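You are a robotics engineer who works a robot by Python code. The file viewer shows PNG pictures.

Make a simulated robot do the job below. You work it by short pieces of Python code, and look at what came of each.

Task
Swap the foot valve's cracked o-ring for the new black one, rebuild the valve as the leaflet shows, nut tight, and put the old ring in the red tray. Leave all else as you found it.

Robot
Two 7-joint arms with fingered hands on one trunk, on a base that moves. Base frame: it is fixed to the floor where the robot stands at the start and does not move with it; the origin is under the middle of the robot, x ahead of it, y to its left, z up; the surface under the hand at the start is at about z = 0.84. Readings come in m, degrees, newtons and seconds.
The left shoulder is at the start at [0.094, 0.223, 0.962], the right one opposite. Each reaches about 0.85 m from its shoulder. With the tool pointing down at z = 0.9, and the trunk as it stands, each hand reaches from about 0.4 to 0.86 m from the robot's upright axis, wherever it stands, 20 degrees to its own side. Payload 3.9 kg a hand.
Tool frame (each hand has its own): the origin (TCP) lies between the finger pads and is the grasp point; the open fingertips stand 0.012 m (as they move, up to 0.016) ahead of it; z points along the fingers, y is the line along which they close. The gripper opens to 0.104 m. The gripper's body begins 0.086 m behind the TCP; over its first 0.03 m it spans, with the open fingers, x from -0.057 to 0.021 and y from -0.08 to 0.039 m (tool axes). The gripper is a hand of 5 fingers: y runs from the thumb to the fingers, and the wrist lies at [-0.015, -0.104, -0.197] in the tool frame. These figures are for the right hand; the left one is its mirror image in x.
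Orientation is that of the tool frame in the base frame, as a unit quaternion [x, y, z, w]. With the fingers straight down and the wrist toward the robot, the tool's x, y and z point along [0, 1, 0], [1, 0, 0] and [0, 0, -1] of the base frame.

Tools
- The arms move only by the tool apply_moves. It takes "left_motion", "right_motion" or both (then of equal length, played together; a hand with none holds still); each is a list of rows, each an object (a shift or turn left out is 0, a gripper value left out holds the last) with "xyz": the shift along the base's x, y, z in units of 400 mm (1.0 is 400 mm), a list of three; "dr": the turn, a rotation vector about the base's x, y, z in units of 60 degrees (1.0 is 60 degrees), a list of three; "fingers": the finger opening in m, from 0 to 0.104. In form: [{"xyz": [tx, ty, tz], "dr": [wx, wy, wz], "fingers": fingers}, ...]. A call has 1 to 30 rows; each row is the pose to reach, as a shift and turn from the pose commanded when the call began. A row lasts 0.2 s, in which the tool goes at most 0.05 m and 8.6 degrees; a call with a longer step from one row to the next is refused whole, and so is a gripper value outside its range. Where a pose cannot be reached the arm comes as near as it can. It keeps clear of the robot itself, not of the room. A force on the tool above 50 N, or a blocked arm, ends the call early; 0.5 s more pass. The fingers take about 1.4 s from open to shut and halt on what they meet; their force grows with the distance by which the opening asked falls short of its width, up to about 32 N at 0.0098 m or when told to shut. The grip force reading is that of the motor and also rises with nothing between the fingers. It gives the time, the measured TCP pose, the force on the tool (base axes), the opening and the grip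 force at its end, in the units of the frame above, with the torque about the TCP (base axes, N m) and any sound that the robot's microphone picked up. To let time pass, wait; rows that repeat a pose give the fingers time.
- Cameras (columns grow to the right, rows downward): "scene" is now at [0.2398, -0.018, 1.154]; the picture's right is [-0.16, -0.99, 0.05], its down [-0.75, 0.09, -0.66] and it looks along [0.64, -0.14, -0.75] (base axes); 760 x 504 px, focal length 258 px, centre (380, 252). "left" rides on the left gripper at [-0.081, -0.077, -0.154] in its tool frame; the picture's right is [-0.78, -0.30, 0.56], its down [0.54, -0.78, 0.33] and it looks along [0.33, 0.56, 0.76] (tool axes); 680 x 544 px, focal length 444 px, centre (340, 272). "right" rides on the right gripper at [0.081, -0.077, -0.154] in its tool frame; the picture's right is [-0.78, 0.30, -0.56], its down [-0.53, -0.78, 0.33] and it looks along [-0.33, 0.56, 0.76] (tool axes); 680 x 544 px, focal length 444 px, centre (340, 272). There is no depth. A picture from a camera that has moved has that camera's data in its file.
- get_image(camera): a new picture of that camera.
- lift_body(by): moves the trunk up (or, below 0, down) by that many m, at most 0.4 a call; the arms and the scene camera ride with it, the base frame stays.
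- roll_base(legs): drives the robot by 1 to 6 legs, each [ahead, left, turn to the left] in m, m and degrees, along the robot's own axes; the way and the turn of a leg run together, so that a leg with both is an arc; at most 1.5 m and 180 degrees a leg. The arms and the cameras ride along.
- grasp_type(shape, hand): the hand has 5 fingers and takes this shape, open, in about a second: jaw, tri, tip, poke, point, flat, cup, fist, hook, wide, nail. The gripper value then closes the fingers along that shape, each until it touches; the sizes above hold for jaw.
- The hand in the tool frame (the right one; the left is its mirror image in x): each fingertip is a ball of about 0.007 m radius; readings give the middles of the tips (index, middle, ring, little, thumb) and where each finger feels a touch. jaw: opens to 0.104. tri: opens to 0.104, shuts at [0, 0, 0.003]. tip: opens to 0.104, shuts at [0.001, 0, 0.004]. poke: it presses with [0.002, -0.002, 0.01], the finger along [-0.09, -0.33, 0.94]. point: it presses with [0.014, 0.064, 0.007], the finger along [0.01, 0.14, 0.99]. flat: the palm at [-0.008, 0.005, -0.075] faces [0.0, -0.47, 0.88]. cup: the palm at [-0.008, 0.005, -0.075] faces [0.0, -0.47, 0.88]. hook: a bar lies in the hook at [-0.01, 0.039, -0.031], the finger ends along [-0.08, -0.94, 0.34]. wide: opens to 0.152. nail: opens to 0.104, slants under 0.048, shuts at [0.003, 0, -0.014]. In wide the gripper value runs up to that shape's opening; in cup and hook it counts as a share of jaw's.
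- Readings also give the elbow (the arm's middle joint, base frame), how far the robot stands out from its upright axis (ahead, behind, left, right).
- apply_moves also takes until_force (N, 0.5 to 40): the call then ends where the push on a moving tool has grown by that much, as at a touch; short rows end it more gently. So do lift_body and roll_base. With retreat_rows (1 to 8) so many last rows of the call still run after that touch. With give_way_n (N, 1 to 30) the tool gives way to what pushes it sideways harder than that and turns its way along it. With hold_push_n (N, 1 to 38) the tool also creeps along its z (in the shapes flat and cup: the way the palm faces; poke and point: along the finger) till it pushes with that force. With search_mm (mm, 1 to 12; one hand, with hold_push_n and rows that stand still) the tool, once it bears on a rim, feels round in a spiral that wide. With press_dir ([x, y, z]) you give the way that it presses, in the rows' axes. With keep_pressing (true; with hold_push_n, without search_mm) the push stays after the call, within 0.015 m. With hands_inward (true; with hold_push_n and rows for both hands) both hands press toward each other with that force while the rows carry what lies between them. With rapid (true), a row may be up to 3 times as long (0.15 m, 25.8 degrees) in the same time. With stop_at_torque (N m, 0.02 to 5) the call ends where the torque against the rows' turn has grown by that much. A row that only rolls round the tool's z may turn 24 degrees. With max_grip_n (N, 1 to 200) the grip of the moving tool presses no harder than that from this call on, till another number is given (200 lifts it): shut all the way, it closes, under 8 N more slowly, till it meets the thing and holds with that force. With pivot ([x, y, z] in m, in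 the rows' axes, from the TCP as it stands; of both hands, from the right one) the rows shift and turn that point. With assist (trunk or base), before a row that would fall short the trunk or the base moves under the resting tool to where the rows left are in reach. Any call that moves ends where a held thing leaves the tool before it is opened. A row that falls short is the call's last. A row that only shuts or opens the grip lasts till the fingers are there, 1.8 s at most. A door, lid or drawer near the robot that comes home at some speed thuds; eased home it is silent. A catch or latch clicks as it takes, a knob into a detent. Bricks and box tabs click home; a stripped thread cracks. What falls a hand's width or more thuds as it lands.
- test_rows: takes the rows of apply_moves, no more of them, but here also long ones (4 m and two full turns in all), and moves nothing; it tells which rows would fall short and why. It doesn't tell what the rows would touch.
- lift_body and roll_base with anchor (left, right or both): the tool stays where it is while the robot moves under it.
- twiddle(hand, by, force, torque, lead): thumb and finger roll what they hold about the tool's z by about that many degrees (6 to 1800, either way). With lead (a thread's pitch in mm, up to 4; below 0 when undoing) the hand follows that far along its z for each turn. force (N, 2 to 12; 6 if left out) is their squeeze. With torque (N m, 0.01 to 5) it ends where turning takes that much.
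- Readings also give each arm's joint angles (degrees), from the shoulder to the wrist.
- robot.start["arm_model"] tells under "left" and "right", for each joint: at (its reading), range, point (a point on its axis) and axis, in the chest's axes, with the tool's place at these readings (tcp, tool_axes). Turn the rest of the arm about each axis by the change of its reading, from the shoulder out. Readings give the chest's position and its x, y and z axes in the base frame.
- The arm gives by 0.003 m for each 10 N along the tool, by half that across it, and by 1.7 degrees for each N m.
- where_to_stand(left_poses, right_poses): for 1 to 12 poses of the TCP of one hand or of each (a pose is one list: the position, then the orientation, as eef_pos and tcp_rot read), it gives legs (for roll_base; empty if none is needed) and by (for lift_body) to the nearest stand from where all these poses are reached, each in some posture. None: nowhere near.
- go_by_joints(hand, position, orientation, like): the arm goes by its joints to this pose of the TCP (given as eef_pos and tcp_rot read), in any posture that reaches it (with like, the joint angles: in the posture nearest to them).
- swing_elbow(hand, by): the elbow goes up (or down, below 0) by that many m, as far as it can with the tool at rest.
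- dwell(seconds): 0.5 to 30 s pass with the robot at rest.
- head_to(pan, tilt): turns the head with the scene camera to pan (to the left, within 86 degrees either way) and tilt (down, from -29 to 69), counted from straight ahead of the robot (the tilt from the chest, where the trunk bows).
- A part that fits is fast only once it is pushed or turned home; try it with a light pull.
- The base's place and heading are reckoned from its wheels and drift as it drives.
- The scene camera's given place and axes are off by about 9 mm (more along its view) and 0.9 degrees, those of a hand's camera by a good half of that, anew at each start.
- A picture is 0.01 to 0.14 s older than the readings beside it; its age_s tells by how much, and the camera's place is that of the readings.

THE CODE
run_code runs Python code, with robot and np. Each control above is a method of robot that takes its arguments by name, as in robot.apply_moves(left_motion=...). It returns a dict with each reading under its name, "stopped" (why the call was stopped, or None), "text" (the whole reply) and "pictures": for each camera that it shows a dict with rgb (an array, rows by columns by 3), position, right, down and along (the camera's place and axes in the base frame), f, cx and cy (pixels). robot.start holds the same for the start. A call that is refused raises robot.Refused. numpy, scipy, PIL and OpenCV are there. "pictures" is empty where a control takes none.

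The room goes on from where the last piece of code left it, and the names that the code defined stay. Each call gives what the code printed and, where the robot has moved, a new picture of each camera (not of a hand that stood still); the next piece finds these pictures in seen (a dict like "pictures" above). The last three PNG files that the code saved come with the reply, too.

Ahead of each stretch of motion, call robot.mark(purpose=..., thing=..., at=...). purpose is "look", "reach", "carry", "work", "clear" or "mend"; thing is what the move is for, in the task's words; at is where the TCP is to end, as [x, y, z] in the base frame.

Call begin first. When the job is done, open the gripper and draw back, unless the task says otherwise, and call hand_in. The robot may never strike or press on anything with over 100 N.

Request:
begin()

```text
The code runs in /workdir/runs/start0.
time: 0.0
left_eef_pos: [0.5961, 0.0976, 1.0895]
left_tcp_rot: [0.707, 0.707, -0.001, 0.0]
left_ft_force: [-0.2, 0.2, -0.2]
left_wrist_torque: [-0.01, -0.03, 0.01]
left_grip_width: 0.1038
left_grip_force: 0.1
left_shape: jaw
left_fingertips: [[-0.0056, 0.0579, 0.0033], [0.0106, 0.0588, 0.0033], [0.0282, 0.0602, 0.0002], [0.043, 0.0575, -0.0195], [0.001, -0.0586, 0.002]]
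left_joint angles: [124.3, 15.9, -50.0, 74.9, 59.7, -115.4, 45.1]
left_elbow: [0.3943, 0.2971, 1.0695]
right_eef_pos: [0.4176, -0.287, 1.0785]
right_tcp_rot: [0.707, 0.707, -0.001, 0.0]
right_ft_force: [0.9, 0.8, -0.1]
right_wrist_torque: [0.0, 0.03, -0.02]
right_grip_width: 0.1036
right_grip_force: 0.0
right_shape: jaw
right_fingertips: [[0.0058, 0.0578, 0.0025], [-0.0111, 0.0588, 0.004], [-0.0277, 0.0593, -0.0003], [-0.043, 0.0572, -0.0187], [-0.0001, -0.0596, 0.0015]]
right_joint angles: [138.1, 60.7, -58.6, 111.0, -83.2, 115.3, -129.0]
right_elbow: [0.2377, -0.5002, 1.0583]
trunk travel left (down, up): [-0.1, 0.291]
robot x, y, heading: [0.0004, 0.0001, -0.0]
stands out: [0.673, 0.446, 0.377, 0.578]
chest position: [0.0588, -0.0013, 0.9724]
chest axes: [[0.9545, 0.0003, -0.2981], [0.0, 1.0, 0.0011], [0.2981, -0.0011, 0.9545]]
head pan, tilt: [-9.5, 31.7]
at 0 s; pictures: scene, right, left
```

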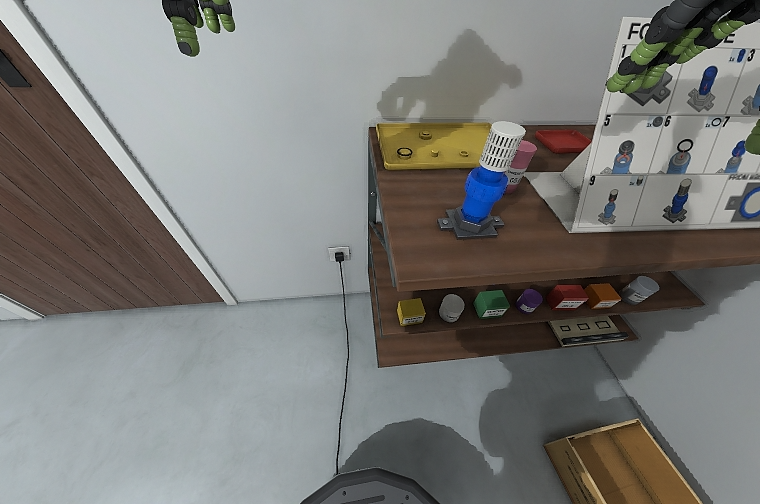

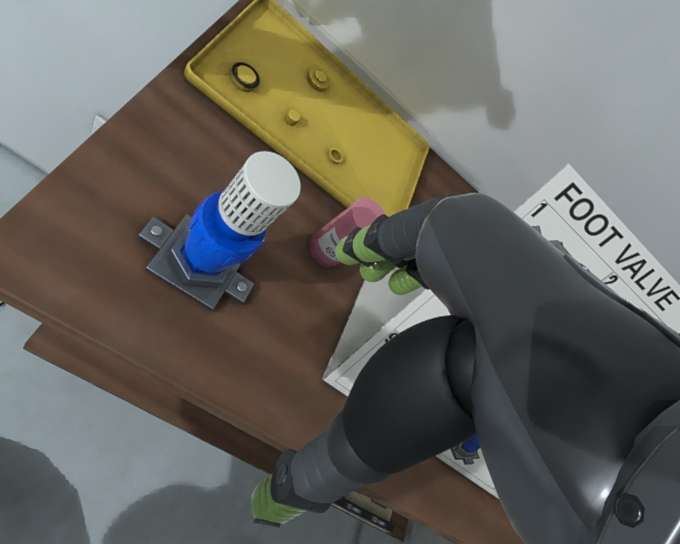

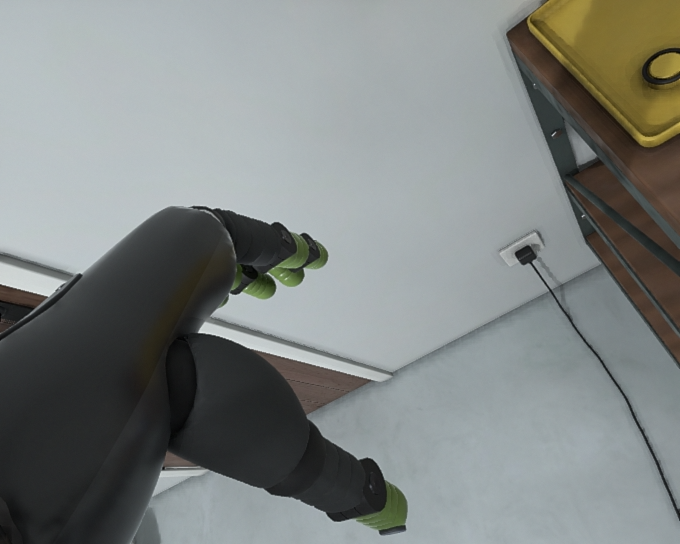

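```python
from PIL import Image
import numpy as np, json
print(robot.start.keys())
P=robot.start['pictures']
for k,v in P.items():
    print(k,{a:b for a,b in v.items() if a!='rgb'})
def crop(p,box,s,name):
    im=Image.fromarray(np.array(p['rgb']).astype(np.uint8)).crop(box)
    im=im.resize((int(im.width*s),int(im.height*s)),Image.BICUBIC); im.save(name)
crop(P['scene'],(560,0,760,250),5,'a.png')
crop(P['scene'],(360,100,620,260),5,'b.png')
crop(P['right'],(120,0,440,320),3.5,'c.png')
print(json.dumps(robot.start['arm_model'],default=str))
print(robot.start['text'])
```

```text
dict_keys(['stopped', 'text', 'time', 'left_eef_pos', 'left_tcp_rot', 'left_ft_force', 'left_wrist_torque', 'left_grip_width', 'left_grip_force', 'left_shape', 'left_fingertips', 'left_joint angles', 'left_elbow', 'right_eef_pos', 'right_tcp_rot', 'right_ft_force', 'right_wrist_torque', 'right_grip_width', 'right_grip_force', 'right_shape', 'right_fingertips', 'right_joint angles', 'right_elbow', 'trunk travel left (down, up)', 'robot x, y, heading', 'stands out', 'chest position', 'chest axes', 'head pan, tilt', 'pictures', 'arm_model'])
scene {'position': array([ 0.2398, -0.018 ,  1.154 ]), 'right': array([-0.158 , -0.9863,  0.0482]), 'down': array([-0.7485,  0.0878, -0.6573]), 'along': array([ 0.644 , -0.1399, -0.7521]), 'f': 257.9, 'cx': 380.0, 'cy': 252.0, 'age_s': 0.118}
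right {'position': array([ 0.3404, -0.2071,  1.2326]), 'right': array([ 0.2958, -0.7766,  0.5563]), 'down': array([-0.7774, -0.5341, -0.3323]), 'along': array([ 0.5552, -0.3342, -0.7616]), 'f': 444.4, 'cx': 340.0, 'cy': 272.0, 'age_s': 0.11}
left {'position': array([0.519 , 0.0175, 1.2449]), 'right': array([-0.2938, -0.7773, -0.5563]), 'down': array([-0.7795,  0.5316, -0.3313]), 'along': array([ 0.5533,  0.3364, -0.7621]), 'f': 444.4, 'cx': 340.0, 'cy': 272.0, 'age_s': 0.117}
{"left": {"at": [124.3, 15.91, -49.96, 74.86, 59.67, -115.4, 45.1], "range": [[-66.0, 170.0], [-23.0, 147.0], [-147.0, 147.0], [2.0, 144.0], [-164.0, 164.0], [-115.0, 115.0], [-172.0, 172.0]], "point": [[0.0373, 0.1546, -0.0001], [0.0373, 0.2241, -0.0002], [0.1152, 0.2511, 0.0532], [0.2933, 0.2993, 0.1909], [0.3118, 0.2467, 0.2725], [0.3164, 0.1155, 0.4307], [0.3611, 0.1154, 0.3987]], "axis": [[-0.0003, -1.0, 0.0011], [-0.5658, 0.0011, 0.8246], [-0.7931, -0.2745, -0.5438], [0.5784, -0.6194, -0.5309], [-0.0226, 0.6383, -0.7694], [-0.4118, -0.7073, -0.5746], [-0.8132, 0.0007, 0.5819]], "slides": [false, false, false, false, false, false, false], "tcp": [0.4751, 0.1002, 0.2738], "tool_axes": [[-0.0006, 1.0, -0.002], [0.9542, 0.0012, 0.2993], [0.2993, -0.0017, -0.9542]]}, "right": {"at": [138.11, 60.67, -58.64, 110.95, -83.22, 115.32, -129.05], "range": [[-66.0, 170.0], [-23.0, 147.0], [-147.0, 147.0], [2.0, 144.0], [-164.0, 164.0], [-115.0, 115.0], [-172.0, 172.0]], "point": [[0.0372, -0.1524, 0.0002], [0.0371, -0.222, 0.0003], [0.0691, -0.3076, 0.0363], [0.146, -0.4991, 0.1384], [0.1513, -0.4443, 0.2205], [0.1479, -0.2997, 0.3667], [0.1927, -0.2998, 0.3347]], "axis": [[-0.0003, -1.0, 0.0011], [0.7463, -0.001, -0.6656], [0.3258, -0.8715, 0.3666], [-0.9393, -0.2544, 0.2301], [-0.0163, 0.7032, 0.7108], [-0.4511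, 0.6293, -0.6329], [0.8136, -0.0016, -0.5815]], "slides": [false, false, false, false, false, false, false], "tcp": [0.3067, -0.2851, 0.2098], "tool_axes": [[0.0008, 1.0, -0.0016], [0.954, -0.0003, 0.2998], [0.2998, -0.0018, -0.954]]}}
time: 0.0
left_eef_pos: [0.5961, 0.0976, 1.0895]
left_tcp_rot: [0.707, 0.707, -0.001, 0.0]
left_ft_force: [-0.2, 0.2, -0.2]
left_wrist_torque: [-0.01, -0.03, 0.01]
left_grip_width: 0.1038
left_grip_force: 0.1
left_shape: jaw
left_fingertips: [[-0.0056, 0.0579, 0.0033], [0.0106, 0.0588, 0.0033], [0.0282, 0.0602, 0.0002], [0.043, 0.0575, -0.0195], [0.001, -0.0586, 0.002]]
left_joint angles: [124.3, 15.9, -50.0, 74.9, 59.7, -115.4, 45.1]
left_elbow: [0.3943, 0.2971, 1.0695]
right_eef_pos: [0.4176, -0.287, 1.0785]
right_tcp_rot: [0.707, 0.707, -0.001, 0.0]
right_ft_force: [0.9, 0.8, -0.1]
right_wrist_torque: [0.0, 0.03, -0.02]
right_grip_width: 0.1036
right_grip_force: 0.0
right_shape: jaw
right_fingertips: [[0.0058, 0.0578, 0.0025], [-0.0111, 0.0588, 0.004], [-0.0277, 0.0593, -0.0003], [-0.043, 0.0572, -0.0187], [-0.0001, -0.0596, 0.0015]]
right_joint angles: [138.1, 60.7, -58.6, 111.0, -83.2, 115.3, -129.0]
right_elbow: [0.2377, -0.5002, 1.0583]
trunk travel left (down, up): [-0.1, 0.291]
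robot x, y, heading: [0.0004, 0.0001, -0.0]
stands out: [0.673, 0.446, 0.377, 0.578]
chest position: [0.0588, -0.0013, 0.9724]
chest axes: [[0.9545, 0.0003, -0.2981], [0.0, 1.0, 0.0011], [0.2981, -0.0011, 0.9545]]
head pan, tilt: [-9.5, 31.7]
at 0 s; pictures: a.png, b.png, c.png
```

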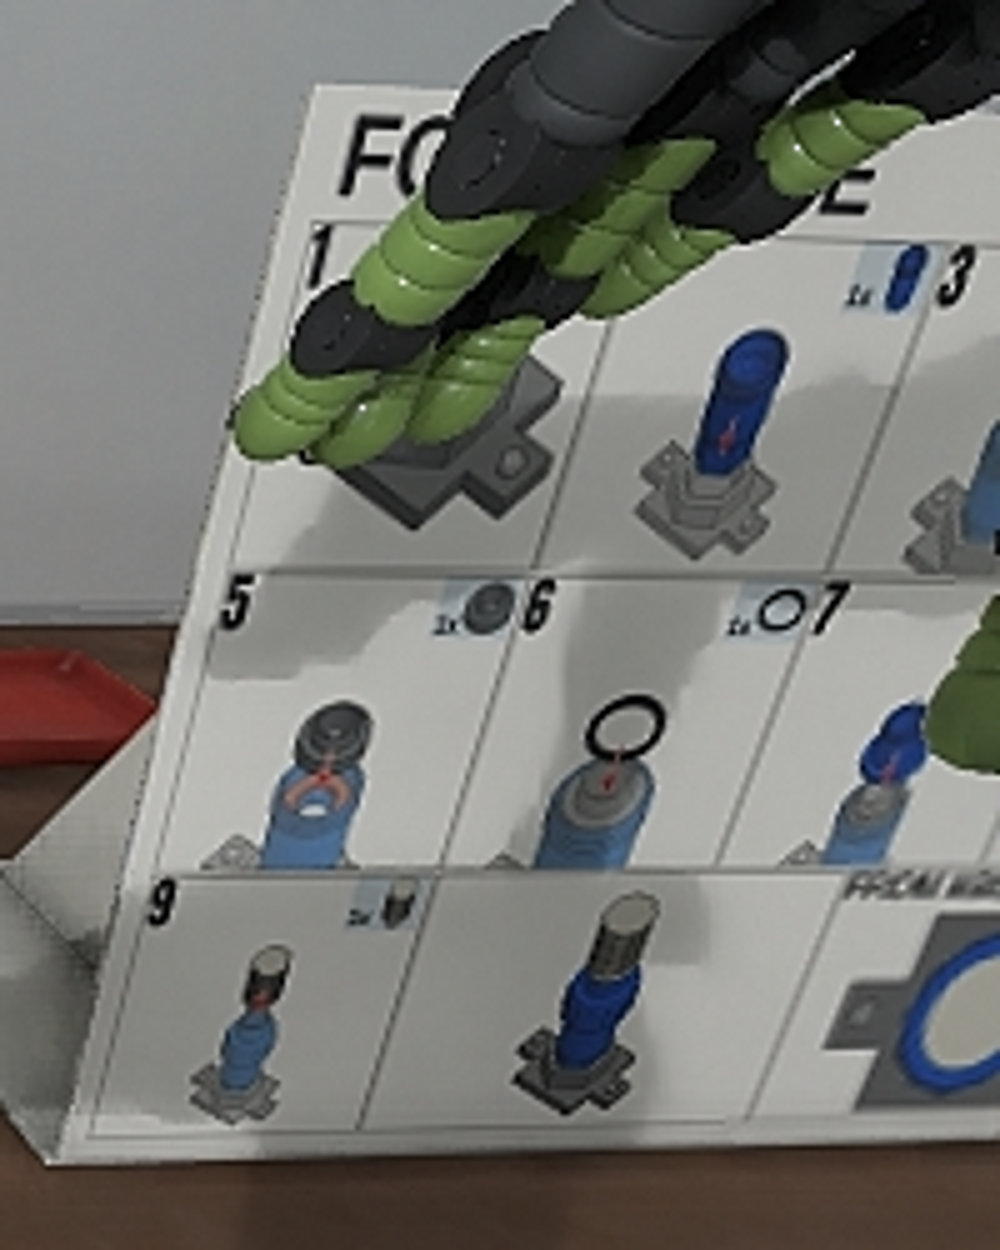

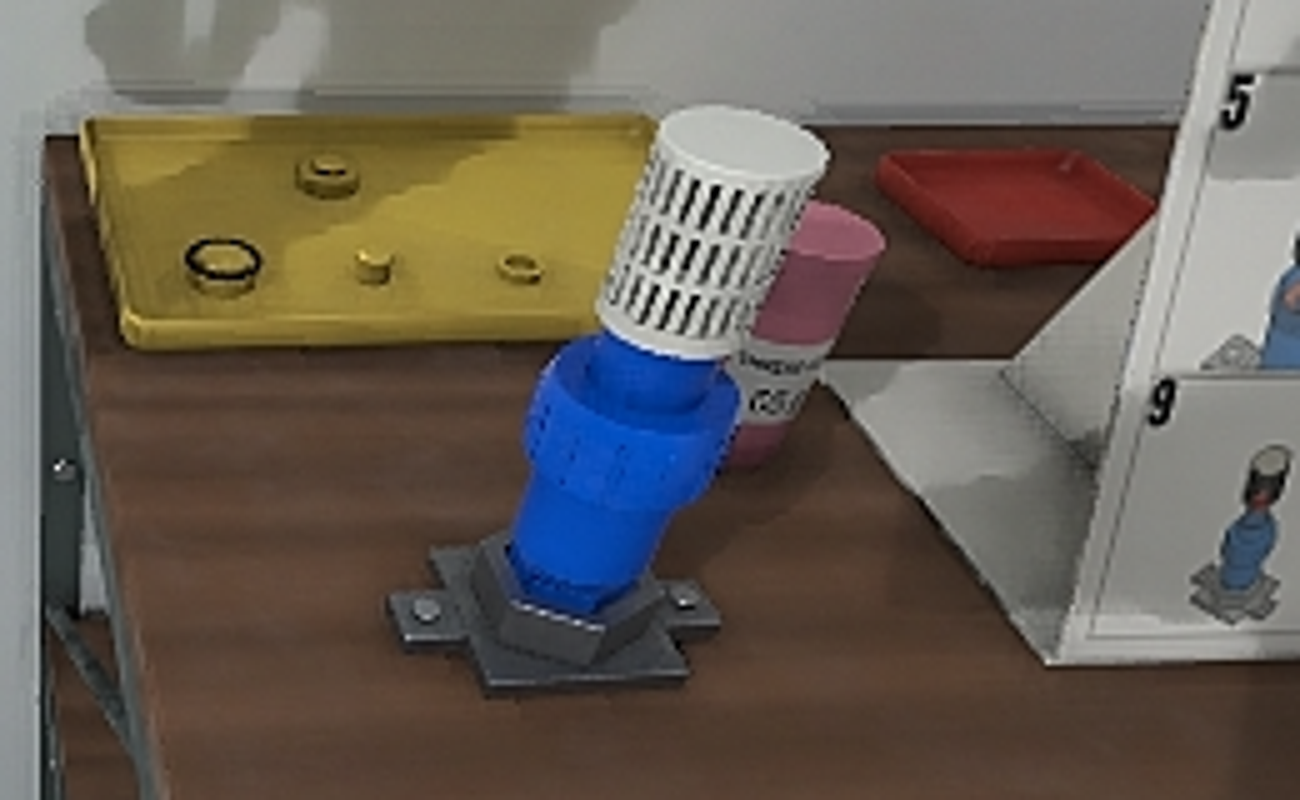

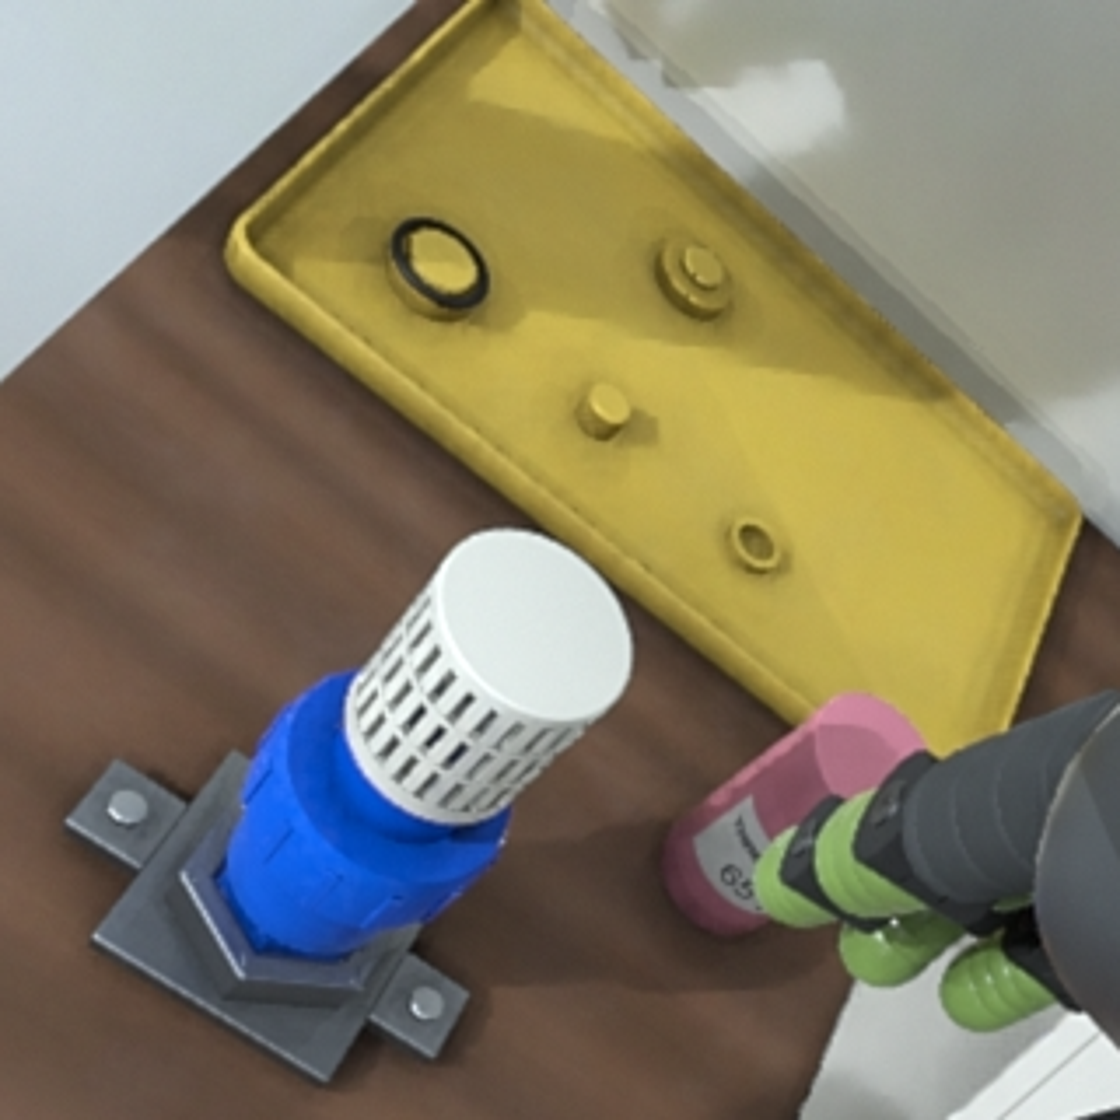

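```python
def ray(p,u,v):
    d=np.array(p['along'])+np.array(p['right'])*(u-p['cx'])/p['f']+np.array(p['down'])*(v-p['cy'])/p['f']
    return np.array(p['position']),d/np.linalg.norm(d)
def onz(p,u,v,z):
    o,d=ray(p,u,v); return o+d*(z-o[2])/d[2]
def tri(*obs):
    A=np.zeros((3,3));b=np.zeros(3)
    for p,u,v in obs:
        o,d=ray(p,u,v);M=np.eye(3)-np.outer(d,d);A+=M;b+=M@o
    x=np.linalg.solve(A,b)
    return x,[float(np.linalg.norm(np.cross(x-ray(*o)[0],ray(*o)[1]))) for o in obs]
def proj(p,x):
    d=np.array(x)-np.array(p['position']);z=d@np.array(p['along'])
    return np.array([p['cx']+p['f']*(d@np.array(p['right']))/z,p['cy']+p['f']*(d@np.array(p['down']))/z])
np.set_printoptions(precision=4,suppress=True)
S0,R0,L0=P['scene'],P['right'],P['left']
s=lambda x,y:(S0,360+x/5,100+y/5)
r=lambda x,y:(R0,120+x/3.5,y/3.5)
print('cap top',tri(s(742,145),r(530,625)))
print('bolt L',tri(s(427,608),r(126,803)))
print('bolt R',tri(s(684,595),r(426,1002)))
print('ring',tri(s(223,258),r(440,262)),tri(s(223,258),r(440,262),(L0,665,66)))
print('peg2',tri(s(328,163),r(702,264)))
print('peg3',tri(s(374,255),r(607,402)))
print('peg4',tri(s(520,264),r(756,543)))
print('pink',tri(s(830,230),r(870,745)))
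robot.mark(purpose='look',thing='leaflet',at=[0.4176,-0.287,1.0785])
o=robot.head_to(pan=-45,tilt=22)
print(o['text'])
S1=robot.get_image(camera='scene')['pictures']['scene']
```

```text
cap top (array([ 0.5278, -0.2326,  1.0212]), [0.004233016957890392, 0.004233016957890232])
bolt L (array([ 0.5348, -0.1911,  0.869 ]), [0.0024790946906487494, 0.0024790946906486787])
bolt R (array([ 0.5286, -0.2784,  0.873 ]), [0.0016400032992115326, 0.0016400032992114533])
ring (array([ 0.7549, -0.1713,  0.8748]), [0.004394755775502064, 0.004394755775501833]) (array([ 0.7836, -0.1715,  0.8561]), [0.008660502024469082, 0.008286775577666279, 0.006729351010741722])
peg2 (array([ 0.8364, -0.2407,  0.8786]), [0.0036015828026759425, 0.003601582802675817])
peg3 (array([ 0.7489, -0.2374,  0.8777]), [0.0038099552005228126, 0.0038099552005229497])
peg4 (array([ 0.7433, -0.3041,  0.8746]), [0.003282850093331366, 0.003282850093331567])
pink (array([ 0.6112, -0.3331,  0.959 ]), [0.0010511230689878319, 0.001051123068987792])
time: 1.4
left_eef_pos: [0.596, 0.0975, 1.0895]
left_tcp_rot: [0.707, 0.707, 0.0, -0.001]
left_ft_force: [1.0, -0.4, 0.1]
left_wrist_torque: [-0.02, -0.05, -0.04]
left_grip_width: 0.1038
left_grip_force: 0.1
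left_shape: jaw
left_fingertips: [[-0.0056, 0.0579, 0.0033], [0.0106, 0.0588, 0.0033], [0.0282, 0.0602, 0.0002], [0.043, 0.0575, -0.0195], [0.001, -0.0586, 0.002]]
left_joint angles: [124.3, 15.9, -50.0, 74.8, 59.7, -115.5, 45.1]
left_elbow: [0.3943, 0.2971, 1.0695]
right_eef_pos: [0.418, -0.287, 1.0782]
right_tcp_rot: [0.707, 0.707, -0.001, -0.001]
right_ft_force: [0.3, -0.3, -0.5]
right_wrist_torque: [0.01, 0.01, -0.01]
right_grip_width: 0.1036
right_grip_force: 0.0
right_shape: jaw
right_fingertips: [[0.0058, 0.0578, 0.0025], [-0.0111, 0.0588, 0.004], [-0.0277, 0.0593, -0.0003], [-0.043, 0.0572, -0.0187], [-0.0001, -0.0596, 0.0015]]
right_joint angles: [138.0, 60.7, -58.7, 110.9, -83.2, 115.3, -129.0]
right_elbow: [0.2406, -0.5004, 1.0609]
trunk travel left (down, up): [-0.1, 0.291]
robot x, y, heading: [0.0004, 0.0001, -0.0]
stands out: [0.673, 0.446, 0.377, 0.578]
chest position: [0.0587, -0.0013, 0.9724]
chest axes: [[0.9546, 0.0004, -0.298], [0.0, 1.0, 0.0012], [0.298, -0.0011, 0.9546]]
head pan, tilt: [-45.0, 22.1]
at 1 s; pictures: scene
```

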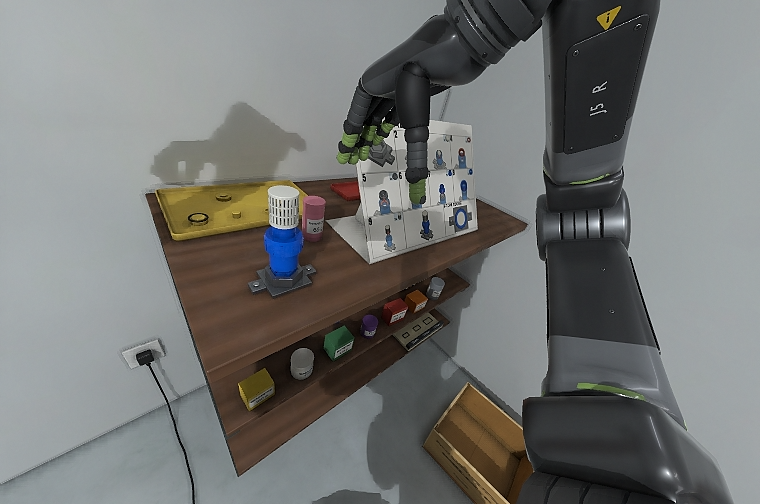

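```python
crop(S1,(350,110,490,270),8,'a.png')
crop(S1,(140,160,370,310),6,'b.png')
print({a:b for a,b in S1.items() if a!='rgb'})
```

```text
{'position': array([ 0.2209, -0.0754,  1.178 ]), 'right': array([-0.6753, -0.7071,  0.21  ]), 'down': array([-0.5297,  0.2667, -0.8052]), 'along': array([ 0.5133, -0.6549, -0.5546]), 'f': 257.9, 'cx': 380.0, 'cy': 252.0, 'age_s': 0.129}
at 1 s; pictures: a.png, b.png
```

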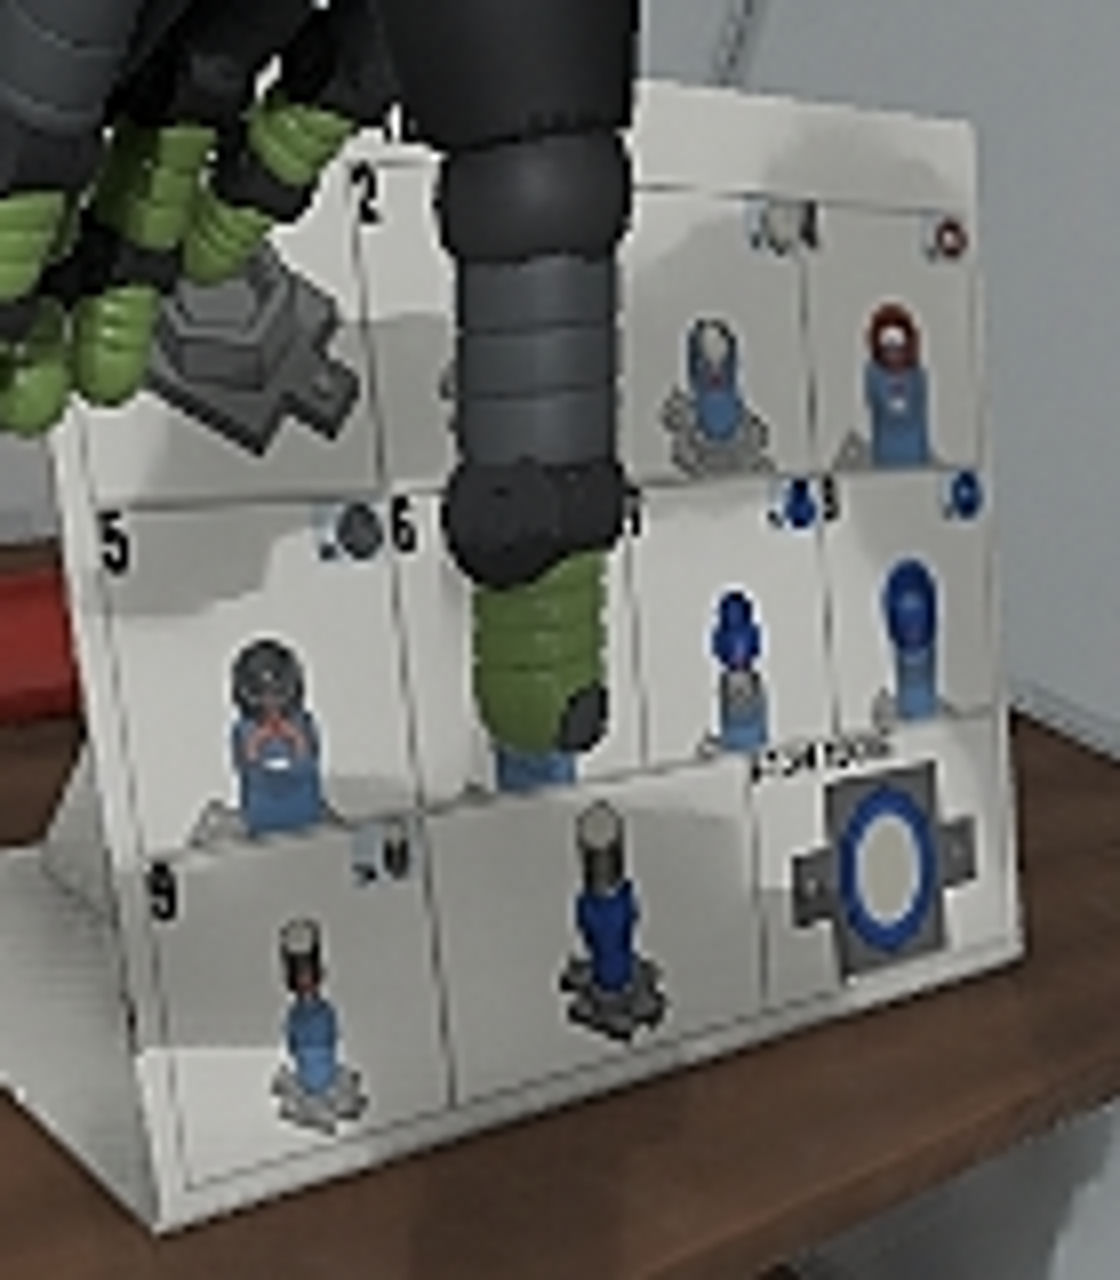

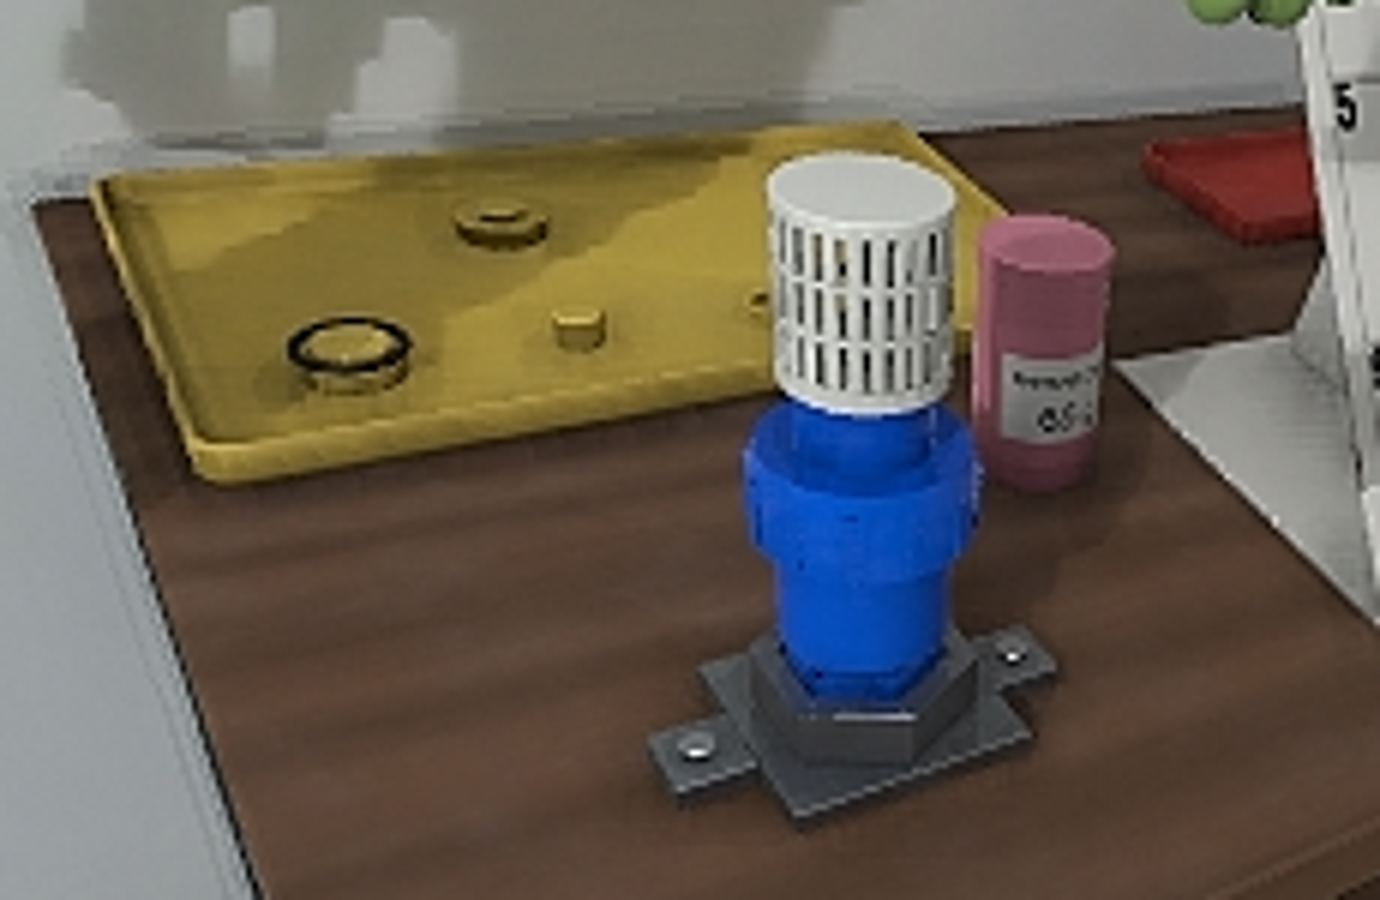

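```python
s1=lambda x,y:(S1,140+x/6,160+y/6)
print('cap',tri(s(742,145),r(530,625),s1(861,188)))
print('bolt L',tri(s(427,608),r(126,803),s1(696,745)))
print('bolt R',tri(s(684,595),r(426,1002),s1(1013,653)))
for z in (0.84,0.85,0.86):
    print('z',z)
    print(' bolt',onz(*s(427,608),z+.01),onz(*r(126,803),z+.01),onz(*s1(696,745),z+.01))
    print(' ring',onz(*s(223,258),z+.015),onz(*r(440,262),z+.015),onz(*s1(350,345),z+.015),onz(L0,665,66,z+.015))
    print(' red',[onz(*s(*q),z+.012) for q in ((880,158),(1075,152),(970,250))])
    print(' yellow',[onz(*s(*q),z+.012) for q in ((85,120),(650,117),(128,325))],onz(*r(1080,515),z+.012))
    print(' table',[onz(S0,*q,z) for q in ((369,127),(397,287),(759,263))],onz(S1,528,224,z))
    print(' leaflet',onz(S0,570,233,z),onz(S1,370,264,z),onz(S1,478,230,z),onz(*s(820,362),z))
    print(' pink',onz(*r(725,880),z),onz(*s1(1035,462),z))
print('leaflet top',tri((S0,623,17),(R0,569,164)))
print('base front',[onz(S0,375,468,z) for z in (0.2,0.3,0.4)])
print('shelf2',[onz(S0,378,336,z) for z in (0.6,0.65,0.7)])
print('box',[onz(S0,546,444,z) for z in (0.1,0.2,0.3)],[onz(S0,639,420,z) for z in (0.1,0.2,0.3)])
q=[0.7071,0.7071,0,0]
poses=[[0.53,-0.235,1.1]+q,[0.53,-0.235,0.94]+q,[0.77,-0.17,0.86]+q,[0.80,-0.33,0.87]+q,[0.83,-0.55,0.87]+q]
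print(robot.where_to_stand(right_poses=poses))
print(robot.where_to_stand(right_poses=poses[:4]))
```

```text
cap (array([ 0.5271, -0.232 ,  1.0231]), [0.003597256302617662, 0.005068942018274207, 0.002065349415307128])
bolt L (array([ 0.5348, -0.1907,  0.8696]), [0.002030773978587462, 0.002934216430127816, 0.0009062592258626532])
bolt R (array([ 0.5287, -0.2791,  0.8718]), [0.0022949845598690954, 0.0010416969023470176, 0.0012706415685062391])
z 0.84
 bolt [ 0.5575 -0.2017  0.85  ] [ 0.5425 -0.1918  0.85  ] [ 0.5558 -0.1976  0.85  ]
 ring [ 0.7995 -0.1811  0.855 ] [ 0.7722 -0.1723  0.855 ] [ 0.7964 -0.1799  0.855 ] [ 0.7877 -0.1662  0.855 ]
 red [array([ 0.8915, -0.5823,  0.852 ]), array([ 0.8929, -0.708 ,  0.852 ]), array([ 0.7874, -0.57  ,  0.852 ])]
 yellow [array([ 0.9603, -0.1398,  0.852 ]), array([ 0.9502, -0.47  ,  0.852 ]), array([ 0.7493, -0.1269,  0.852 ])] [ 0.9089 -0.4385  0.852 ]
 table [array([ 0.9704, -0.1192,  0.84  ]), array([ 0.4391, -0.0903,  0.84  ]), array([ 0.408 , -0.7199,  0.84  ])] [ 0.3996 -1.1378  0.84  ]
 leaflet [ 0.5137 -0.4283  0.84  ] [ 0.5108 -0.4218  0.84  ] [ 0.4721 -0.863   0.84  ] [ 0.7128 -0.4495  0.84  ]
 pink [ 0.6405 -0.3549  0.84  ] [ 0.6539 -0.3669  0.84  ]
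z 0.85
 bolt [ 0.547  -0.1957  0.86  ] [ 0.5372 -0.1922  0.86  ] [ 0.5456 -0.1939  0.86  ]
 ring [ 0.7808 -0.1756  0.865 ] [ 0.7608 -0.1732  0.865 ] [ 0.7786 -0.1767  0.865 ] [ 0.7808 -0.1615  0.865 ]
 red [array([ 0.8699, -0.5636,  0.862 ]), array([ 0.8713, -0.6852,  0.862 ]), array([ 0.7693, -0.5517,  0.862 ])]
 yellow [array([ 0.9364, -0.1358,  0.862 ]), array([ 0.9267, -0.455 ,  0.862 ]), array([ 0.7325, -0.1233,  0.862 ])] [ 0.894  -0.4325  0.862 ]
 table [array([ 0.9472, -0.116 ,  0.85  ]), array([ 0.4328, -0.088 ,  0.85  ]), array([ 0.4026, -0.6976,  0.85  ])] [ 0.3943 -1.1064  0.85  ]
 leaflet [ 0.5049 -0.4152  0.85  ] [ 0.5022 -0.4115  0.85  ] [ 0.4647 -0.8397  0.85  ] [ 0.6977 -0.4357  0.85  ]
 pink [ 0.6328 -0.3511  0.85  ] [ 0.6411 -0.3583  0.85  ]
z 0.86
 bolt [ 0.5366 -0.1897  0.87  ] [ 0.532  -0.1926  0.87  ] [ 0.5354 -0.1901  0.87  ]
 ring [ 0.7621 -0.1702  0.875 ] [ 0.7493 -0.1741  0.875 ] [ 0.7608 -0.1735  0.875 ] [ 0.7739 -0.1568  0.875 ]
 red [array([ 0.8483, -0.5449,  0.872 ]), array([ 0.8497, -0.6623,  0.872 ]), array([ 0.7512, -0.5334,  0.872 ])]
 yellow [array([ 0.9126, -0.1317,  0.872 ]), array([ 0.9032, -0.4401,  0.872 ]), array([ 0.7156, -0.1197,  0.872 ])] [ 0.8791 -0.4264  0.872 ]
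 table [array([ 0.9239, -0.1128,  0.86  ]), array([ 0.4264, -0.0857,  0.86  ]), array([ 0.3973, -0.6752,  0.86  ])] [ 0.389  -1.0749  0.86  ]
 leaflet [ 0.4962 -0.4021  0.86  ] [ 0.4937 -0.4013  0.86  ] [ 0.4573 -0.8164  0.86  ] [ 0.6827 -0.422   0.86  ]
 pink [ 0.6252 -0.3474  0.86  ] [ 0.6283 -0.3497  0.86  ]
leaflet top (array([ 0.6096, -0.3842,  1.1177]), [0.004351766384212517, 0.0043517663842125515])
base front [array([ 0.2546, -0.0526,  0.2   ]), array([ 0.253, -0.049,  0.3  ]), array([ 0.2515, -0.0453,  0.4   ])]
shelf2 [array([ 0.4699, -0.0774,  0.6   ]), array([ 0.4491, -0.072 ,  0.65  ]), array([ 0.4284, -0.0667,  0.7   ])]
box [array([ 0.2268, -0.6357,  0.1   ]), array([ 0.228 , -0.5771,  0.2   ]), array([ 0.2293, -0.5185,  0.3   ])] [array([ 0.2377, -1.0174,  0.1   ]), array([ 0.2379, -0.9226,  0.2   ]), array([ 0.2381, -0.8277,  0.3   ])]
{'stopped': None, 'text': 'legs: [[0.225, -0.15, 0.0]]\nby: 0.0', 'legs': [[0.225, -0.15, 0.0]], 'by': 0.0, 'pictures': {}}
{'stopped': None, 'text': 'legs: [[0.15, 0.0, 0.0]]\nby: 0.0', 'legs': [[0.15, 0.0, 0.0]], 'by': 0.0, 'pictures': {}}
at 1 s; pictures: scene
```

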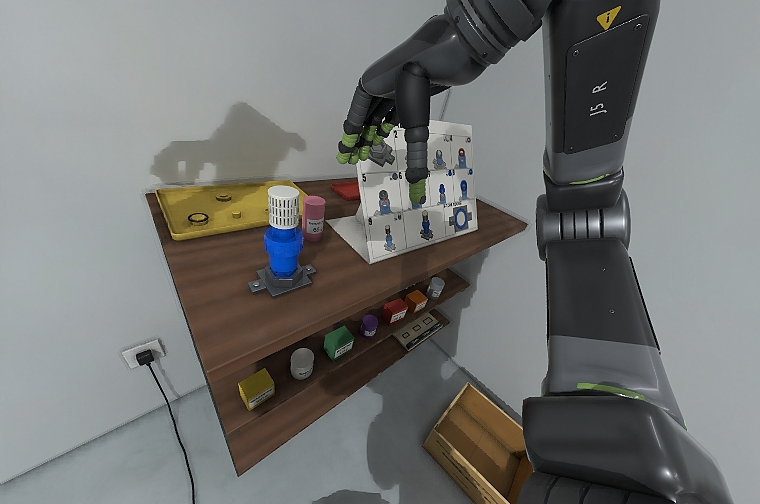

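```python
from scipy.spatial.transform import Rotation as Rot
from scipy.optimize import least_squares
AM=robot.start['arm_model']
def fk(hand,q,chest=None,pts=False):
    m=AM[hand];R=np.eye(3);t=np.zeros(3);out=[]
    for i in range(7):
        p=np.array(m['point'][i]);a=np.array(m['axis'][i]);a=a/np.linalg.norm(a)
        out.append(R@p+t)
        Ri=Rot.from_rotvec(a*np.radians(q[i]-m['at'][i])).as_matrix()
        t=R@(p-Ri@p)+t;R=R@Ri
    x=R@np.array(m['tcp'])+t;Rt=R@np.array(m['tool_axes']).T
    if chest is not None:
        cp,cR=chest;x=cp+cR@x;Rt=cR@Rt;out=[cp+cR@o for o in out]
    return (x,Rt,np.array(out)) if pts else (x,Rt)
def chest_of(o): return np.array(o['chest position']),np.array(o['chest axes']).T
C0=chest_of(robot.start)
print(fk('right',robot.start['right_joint angles'],C0,True))
RD=np.array([[0,1,0],[1,0,0],[0,0,-1.]]).T
def Rdown(yaw=0,tilt=(0,0,0)): return Rot.from_rotvec(np.radians(tilt)).as_matrix()@Rot.from_euler('z',yaw,degrees=True).as_matrix()@RD
def ik(hand,x,R,chest,q0,w=0.0002):
    rg=np.array(AM[hand]['range']);q0=np.clip(q0,rg[:,0]+.1,rg[:,1]-.1)
    def f(q):
        p,Rr=fk(hand,q,chest)
        return np.r_[p-x,0.3*Rot.from_matrix(Rr@R.T).as_rotvec(),w*np.radians(q-q0)]
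    rr=least_squares(f,q0,bounds=(rg[:,0],rg[:,1]),max_nfev=60)
    return rr.x,np.linalg.norm(rr.fun[:6])
import time;t0=time.time()
for name,ch in (('now',C0),('up.15',(np.array([0.0,0,1.12]),np.eye(3))),('up.28',(np.array([0.0,0,1.25]),np.eye(3)))):
  for bx,by in ((0,0),(0.12,0),(0.12,-0.15)):
    c=(ch[0]+[bx,by,0],ch[1])
    res=[]
    for nm,x in (('valve',[0.535,-0.235,0.95]),('above',[0.535,-0.235,1.08]),('ring',[0.775,-0.172,0.86]),('red',[0.81,-0.59,0.88])):
        ok=[]
        for yaw in range(-90,121,30):
            q,e=ik('right',np.array(x),Rdown(yaw),c,np.array(AM['right']['at']))
            if e<0.002: ok.append(yaw)
        res.append((nm,ok))
    print(name,bx,by,res)
print(time.time()-t0)
```

```text
(array([ 0.4139, -0.2865,  1.0809]), array([[ 0.0004,  1.    ,  0.0024],
       [ 1.    , -0.0005, -0.    ],
       [-0.    ,  0.0024, -1.    ]]), array([[ 0.0944, -0.1537,  0.9613],
       [ 0.0943, -0.2233,  0.9614],
       [ 0.1355, -0.3089,  0.9861],
       [ 0.2393, -0.5006,  1.0603],
       [ 0.2688, -0.4459,  1.1372],
       [ 0.309 , -0.3014,  1.2779],
       [ 0.3422, -0.3014,  1.234 ]]))
now 0 0 [('valve', [-90, -60, -30, 0, 30]), ('above', [-90, -60, -30, 0, 30]), ('ring', [-30, 0]), ('red', [])]
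now 0.12 0 [('valve', [-90, -60, -30, 0, 30]), ('above', [-30, 0, 30]), ('ring', [-90, -60, -30, 0, 30]), ('red', [-60, -30])]
now 0.12 -0.15 [('valve', [-90, -60, -30, 0, 30, 60]), ('above', [-30, 0, 30, 60]), ('ring', [-90, -60, -30, 0, 30]), ('red', [-90, -60, -30, 0])]
up.15 0 0 [('valve', [-90, -60, -30, 0, 30]), ('above', [-90, -60, -30, 0, 30]), ('ring', []), ('red', [])]
up.15 0.12 0 [('valve', [-90, -60, -30, 0, 30]), ('above', [-90, -60, -30, 0, 30]), ('ring', [-90, -60, -30, 0, 30]), ('red', [])]
up.15 0.12 -0.15 [('valve', [-90, -60, -30, 0, 30, 60]), ('above', [-90, -60, -30, 0, 30, 60]), ('ring', [-60, -30, 0, 30]), ('red', [-60, -30])]
up.28 0 0 [('valve', [-90, -60, -30, 0, 30]), ('above', [-90, -60, -30, 0, 30]), ('ring', []), ('red', [])]
up.28 0.12 0 [('valve', [-90, -60, -30, 0, 30]), ('above', [-90, -60, -30, 0, 30]), ('ring', [-60, -30, 0]), ('red', [])]
up.28 0.12 -0.15 [('valve', [-90, -60, -30, 0, 30, 60]), ('above', [-90, -60, -30, 0, 30, 60]), ('ring', [-30, 0, 30]), ('red', [-60, -30])]
28.37107753753662
at 1 s; pictures: none, as the robot has not moved
```

```python
def brief(o,hands=('right',)):
    print('t',o['time'],'stopped:',o['stopped'])
    for h in hands:
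        print(h,'pos',o[h+'_eef_pos'],'q',o[h+'_tcp_rot'],'F',o[h+'_ft_force'],'T',o[h+'_wrist_torque'],'w',o[h+'_grip_width'],'gf',o[h+'_grip_force'],'\n  j',o[h+'_joint angles'],'elbow',o[h+'_elbow'])
    known=('time','left_','right_','trunk travel','robot x','stands out','chest ','head pan')
    for l in o['text'].split('\n'):
        if not l.startswith(known) or 'touch' in l.split(':')[0]: print('  >',l)
robot.mark(purpose='reach',thing='foot valve',at=[0.418,-0.287,1.228])
o=robot.lift_body(by=0.15)
print(o['text'])
```

```text
time: 3.9
left_eef_pos: [0.5972, 0.0978, 1.2401]
left_tcp_rot: [0.707, 0.707, -0.002, 0.0]
left_ft_force: [0.1, 0.3, 0.4]
left_wrist_torque: [0.0, 0.0, -0.02]
left_grip_width: 0.1038
left_grip_force: 0.1
left_shape: jaw
left_fingertips: [[-0.0056, 0.0579, 0.0033], [0.0106, 0.0588, 0.0033], [0.0282, 0.0602, 0.0002], [0.043, 0.0575, -0.0195], [0.001, -0.0586, 0.002]]
left_joint angles: [105.6, 7.5, -39.2, 61.0, 41.4, -111.8, 31.7]
left_elbow: [0.3463, 0.2509, 1.2111]
right_eef_pos: [0.4189, -0.2866, 1.2283]
right_tcp_rot: [0.707, 0.707, -0.001, -0.003]
right_ft_force: [-0.9, 0.3, -0.3]
right_wrist_torque: [0.0, -0.03, 0.03]
right_grip_width: 0.1036
right_grip_force: 0.1
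right_shape: jaw
right_fingertips: [[0.0058, 0.0578, 0.0025], [-0.0111, 0.0588, 0.004], [-0.0277, 0.0593, -0.0003], [-0.043, 0.0572, -0.0187], [-0.0001, -0.0596, 0.0015]]
right_joint angles: [112.0, 54.9, -51.2, 105.0, -95.2, 114.7, -134.7]
right_elbow: [0.2164, -0.4809, 1.2036]
trunk travel left (down, up): [-0.25, 0.141]
robot x, y, heading: [0.0004, 0.0001, -0.0]
stands out: [0.674, 0.394, 0.329, 0.563]
chest position: [-0.0056, -0.0011, 1.1322]
chest axes: [[0.997, 0.0001, -0.0775], [0.0, 1.0, 0.0013], [0.0775, -0.0013, 0.997]]
head pan, tilt: [-45.0, 22.1]
at 4 s; pictures: scene, right, left
```

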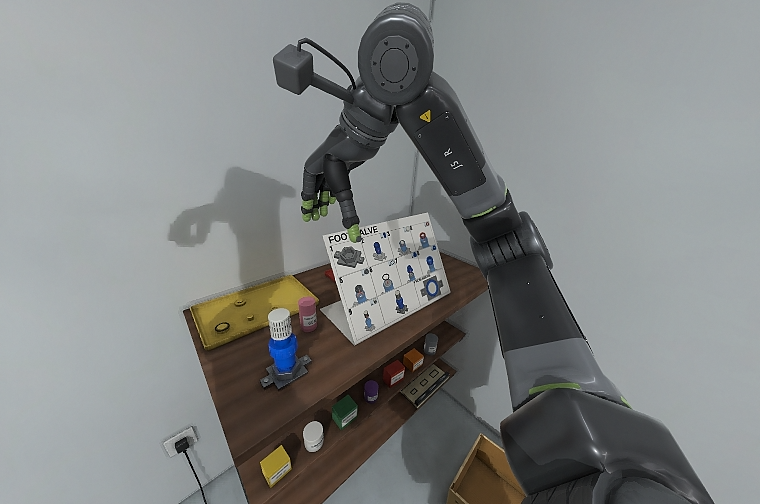

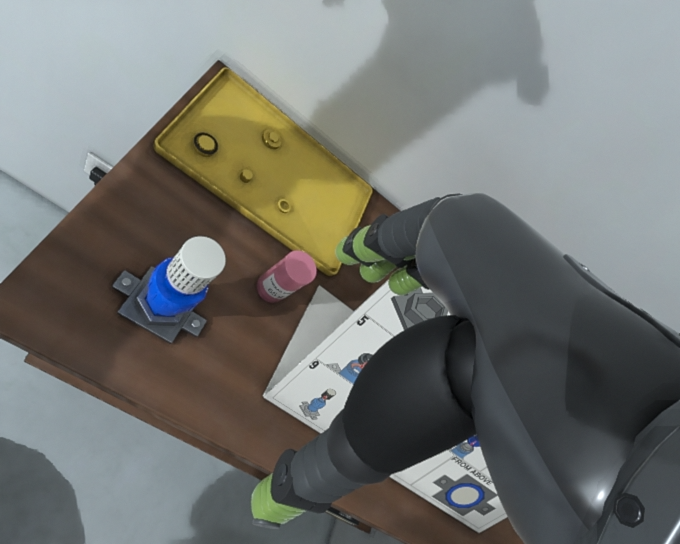

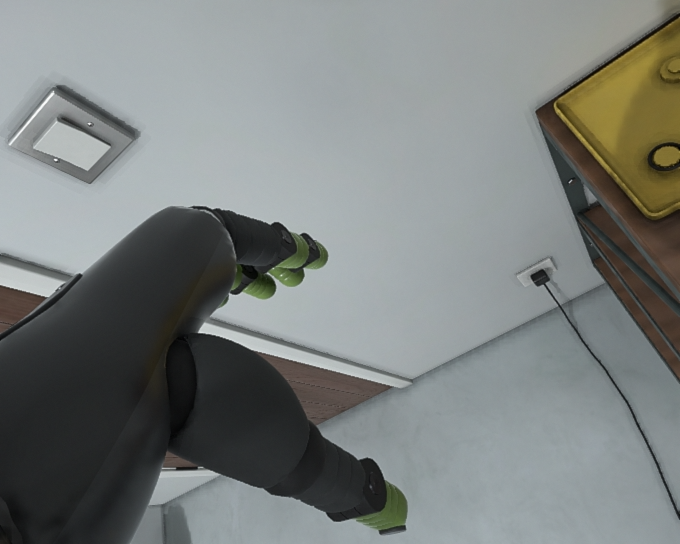

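```python
S2,R2,L2=seen['scene'],seen['right'],seen['left']
O2=o
C2=chest_of(o)
def fkJ(hand,q,chest):
    m=AM[hand];R=np.eye(3);t=np.zeros(3);ps=[];As=[]
    for i in range(7):
        p=np.array(m['point'][i]);a=np.array(m['axis'][i]);a=a/np.linalg.norm(a)
        ps.append(R@p+t);As.append(R@a)
        th=np.radians(q[i]-m['at'][i]);K=np.array([[0,-a[2],a[1]],[a[2],0,-a[0]],[-a[1],a[0],0]])
        Ri=np.eye(3)+np.sin(th)*K+(1-np.cos(th))*K@K
        t=R@(p-Ri@p)+t;R=R@Ri
    cp,cR=chest
    x=cp+cR@(R@np.array(m['tcp'])+t);Rt=cR@R@np.array(m['tool_axes']).T
    ps=cp+np.array(ps)@cR.T;As=np.array(As)@cR.T
    J=np.vstack([np.cross(As,x-ps).T,0.3*As.T])
    return x,Rt,ps,J
def ik2(hand,x,R,chest,q0,n=80):
    rg=np.array(AM[hand]['range']);q=np.clip(np.array(q0,float),rg[:,0],rg[:,1])
    for k in range(n):
        p,Rr,ps,J=fkJ(hand,q,chest)
        e=np.r_[x-p,0.3*Rot.from_matrix(R@Rr.T).as_rotvec()]
        if np.linalg.norm(e)<2e-4: break
        free=np.ones(7,bool)
        for _ in range(3):
            Jf=J*free;dq=np.degrees(Jf.T@np.linalg.solve(Jf@Jf.T+1e-4*np.eye(6),e))
            hit=free&(((q>=rg[:,1]-1e-6)&(dq>0))|((q<=rg[:,0]+1e-6)&(dq<0)))
            if not hit.any(): break
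            free&=~hit
        dq*=min(1,15/(np.abs(dq).max()+1e-9));q=np.clip(q+dq,rg[:,0],rg[:,1])
    return q,np.linalg.norm(e),ps
for bx,by in ((0.12,-0.05),(0.12,-0.1),(0.15,-0.05),(0.15,-0.1),(0.15,-0.15)):
    c=(C2[0]+[bx,by,0],C2[1]);print(bx,by)
    for hand in ('right','left'):
      res=[]
      for nm,x in (('valve',[0.535,-0.235,0.95]),('above',[0.535,-0.235,1.08]),('ring',[0.775,-0.172,0.86]),('tray',[0.78,-0.36,0.88])):
        ok=[yaw for yaw in range(-120,121,15) if ik2(hand,np.array(x),Rdown(yaw),c,o[hand+'_joint angles'])[1]<0.002]
        res.append((nm,(min(ok),max(ok),len(ok)) if ok else None))
      print('  ',hand,res)
crop(R2,(250,270,530,544),4,'a.png')
crop(S2,(315,205,460,350),7,'b.png')
```

```text
0.12 -0.05
   right [('valve', (-120, 45, 12)), ('above', (-120, 45, 12)), ('ring', (-75, 30, 8)), ('tray', (-90, 15, 8))]
   left [('valve', (-120, 30, 11)), ('above', (-120, 30, 11)), ('ring', (-45, 0, 4)), ('tray', None)]
0.12 -0.1
   right [('valve', (-120, 45, 12)), ('above', (-120, 45, 12)), ('ring', (-60, 30, 7)), ('tray', (-90, 15, 8))]
   left [('valve', (-120, 60, 13)), ('above', (-120, 60, 13)), ('ring', (-60, 30, 7)), ('tray', None)]
0.15 -0.05
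   right [('valve', (-120, 45, 12)), ('above', (-120, 45, 12)), ('ring', (-90, 30, 9)), ('tray', (-105, 15, 9))]
   left [('valve', (-120, 30, 11)), ('above', (-120, 30, 11)), ('ring', (-75, 15, 7)), ('tray', None)]
0.15 -0.1
   right [('valve', (-120, 60, 13)), ('above', (-120, 60, 13)), ('ring', (-75, 30, 8)), ('tray', (-105, 15, 9))]
   left [('valve', (-120, 60, 13)), ('above', (-120, 60, 13)), ('ring', (-75, 30, 8)), ('tray', None)]
0.15 -0.15
   right [('valve', (-120, 60, 13)), ('above', (-120, 60, 13)), ('ring', (-75, 30, 8)), ('tray', (-105, 15, 9))]
   left [('valve', (-120, 90, 15)), ('above', (-120, 90, 15)), ('ring', (-90, 60, 11)), ('tray', None)]
at 4 s; pictures: a.png, b.png
```

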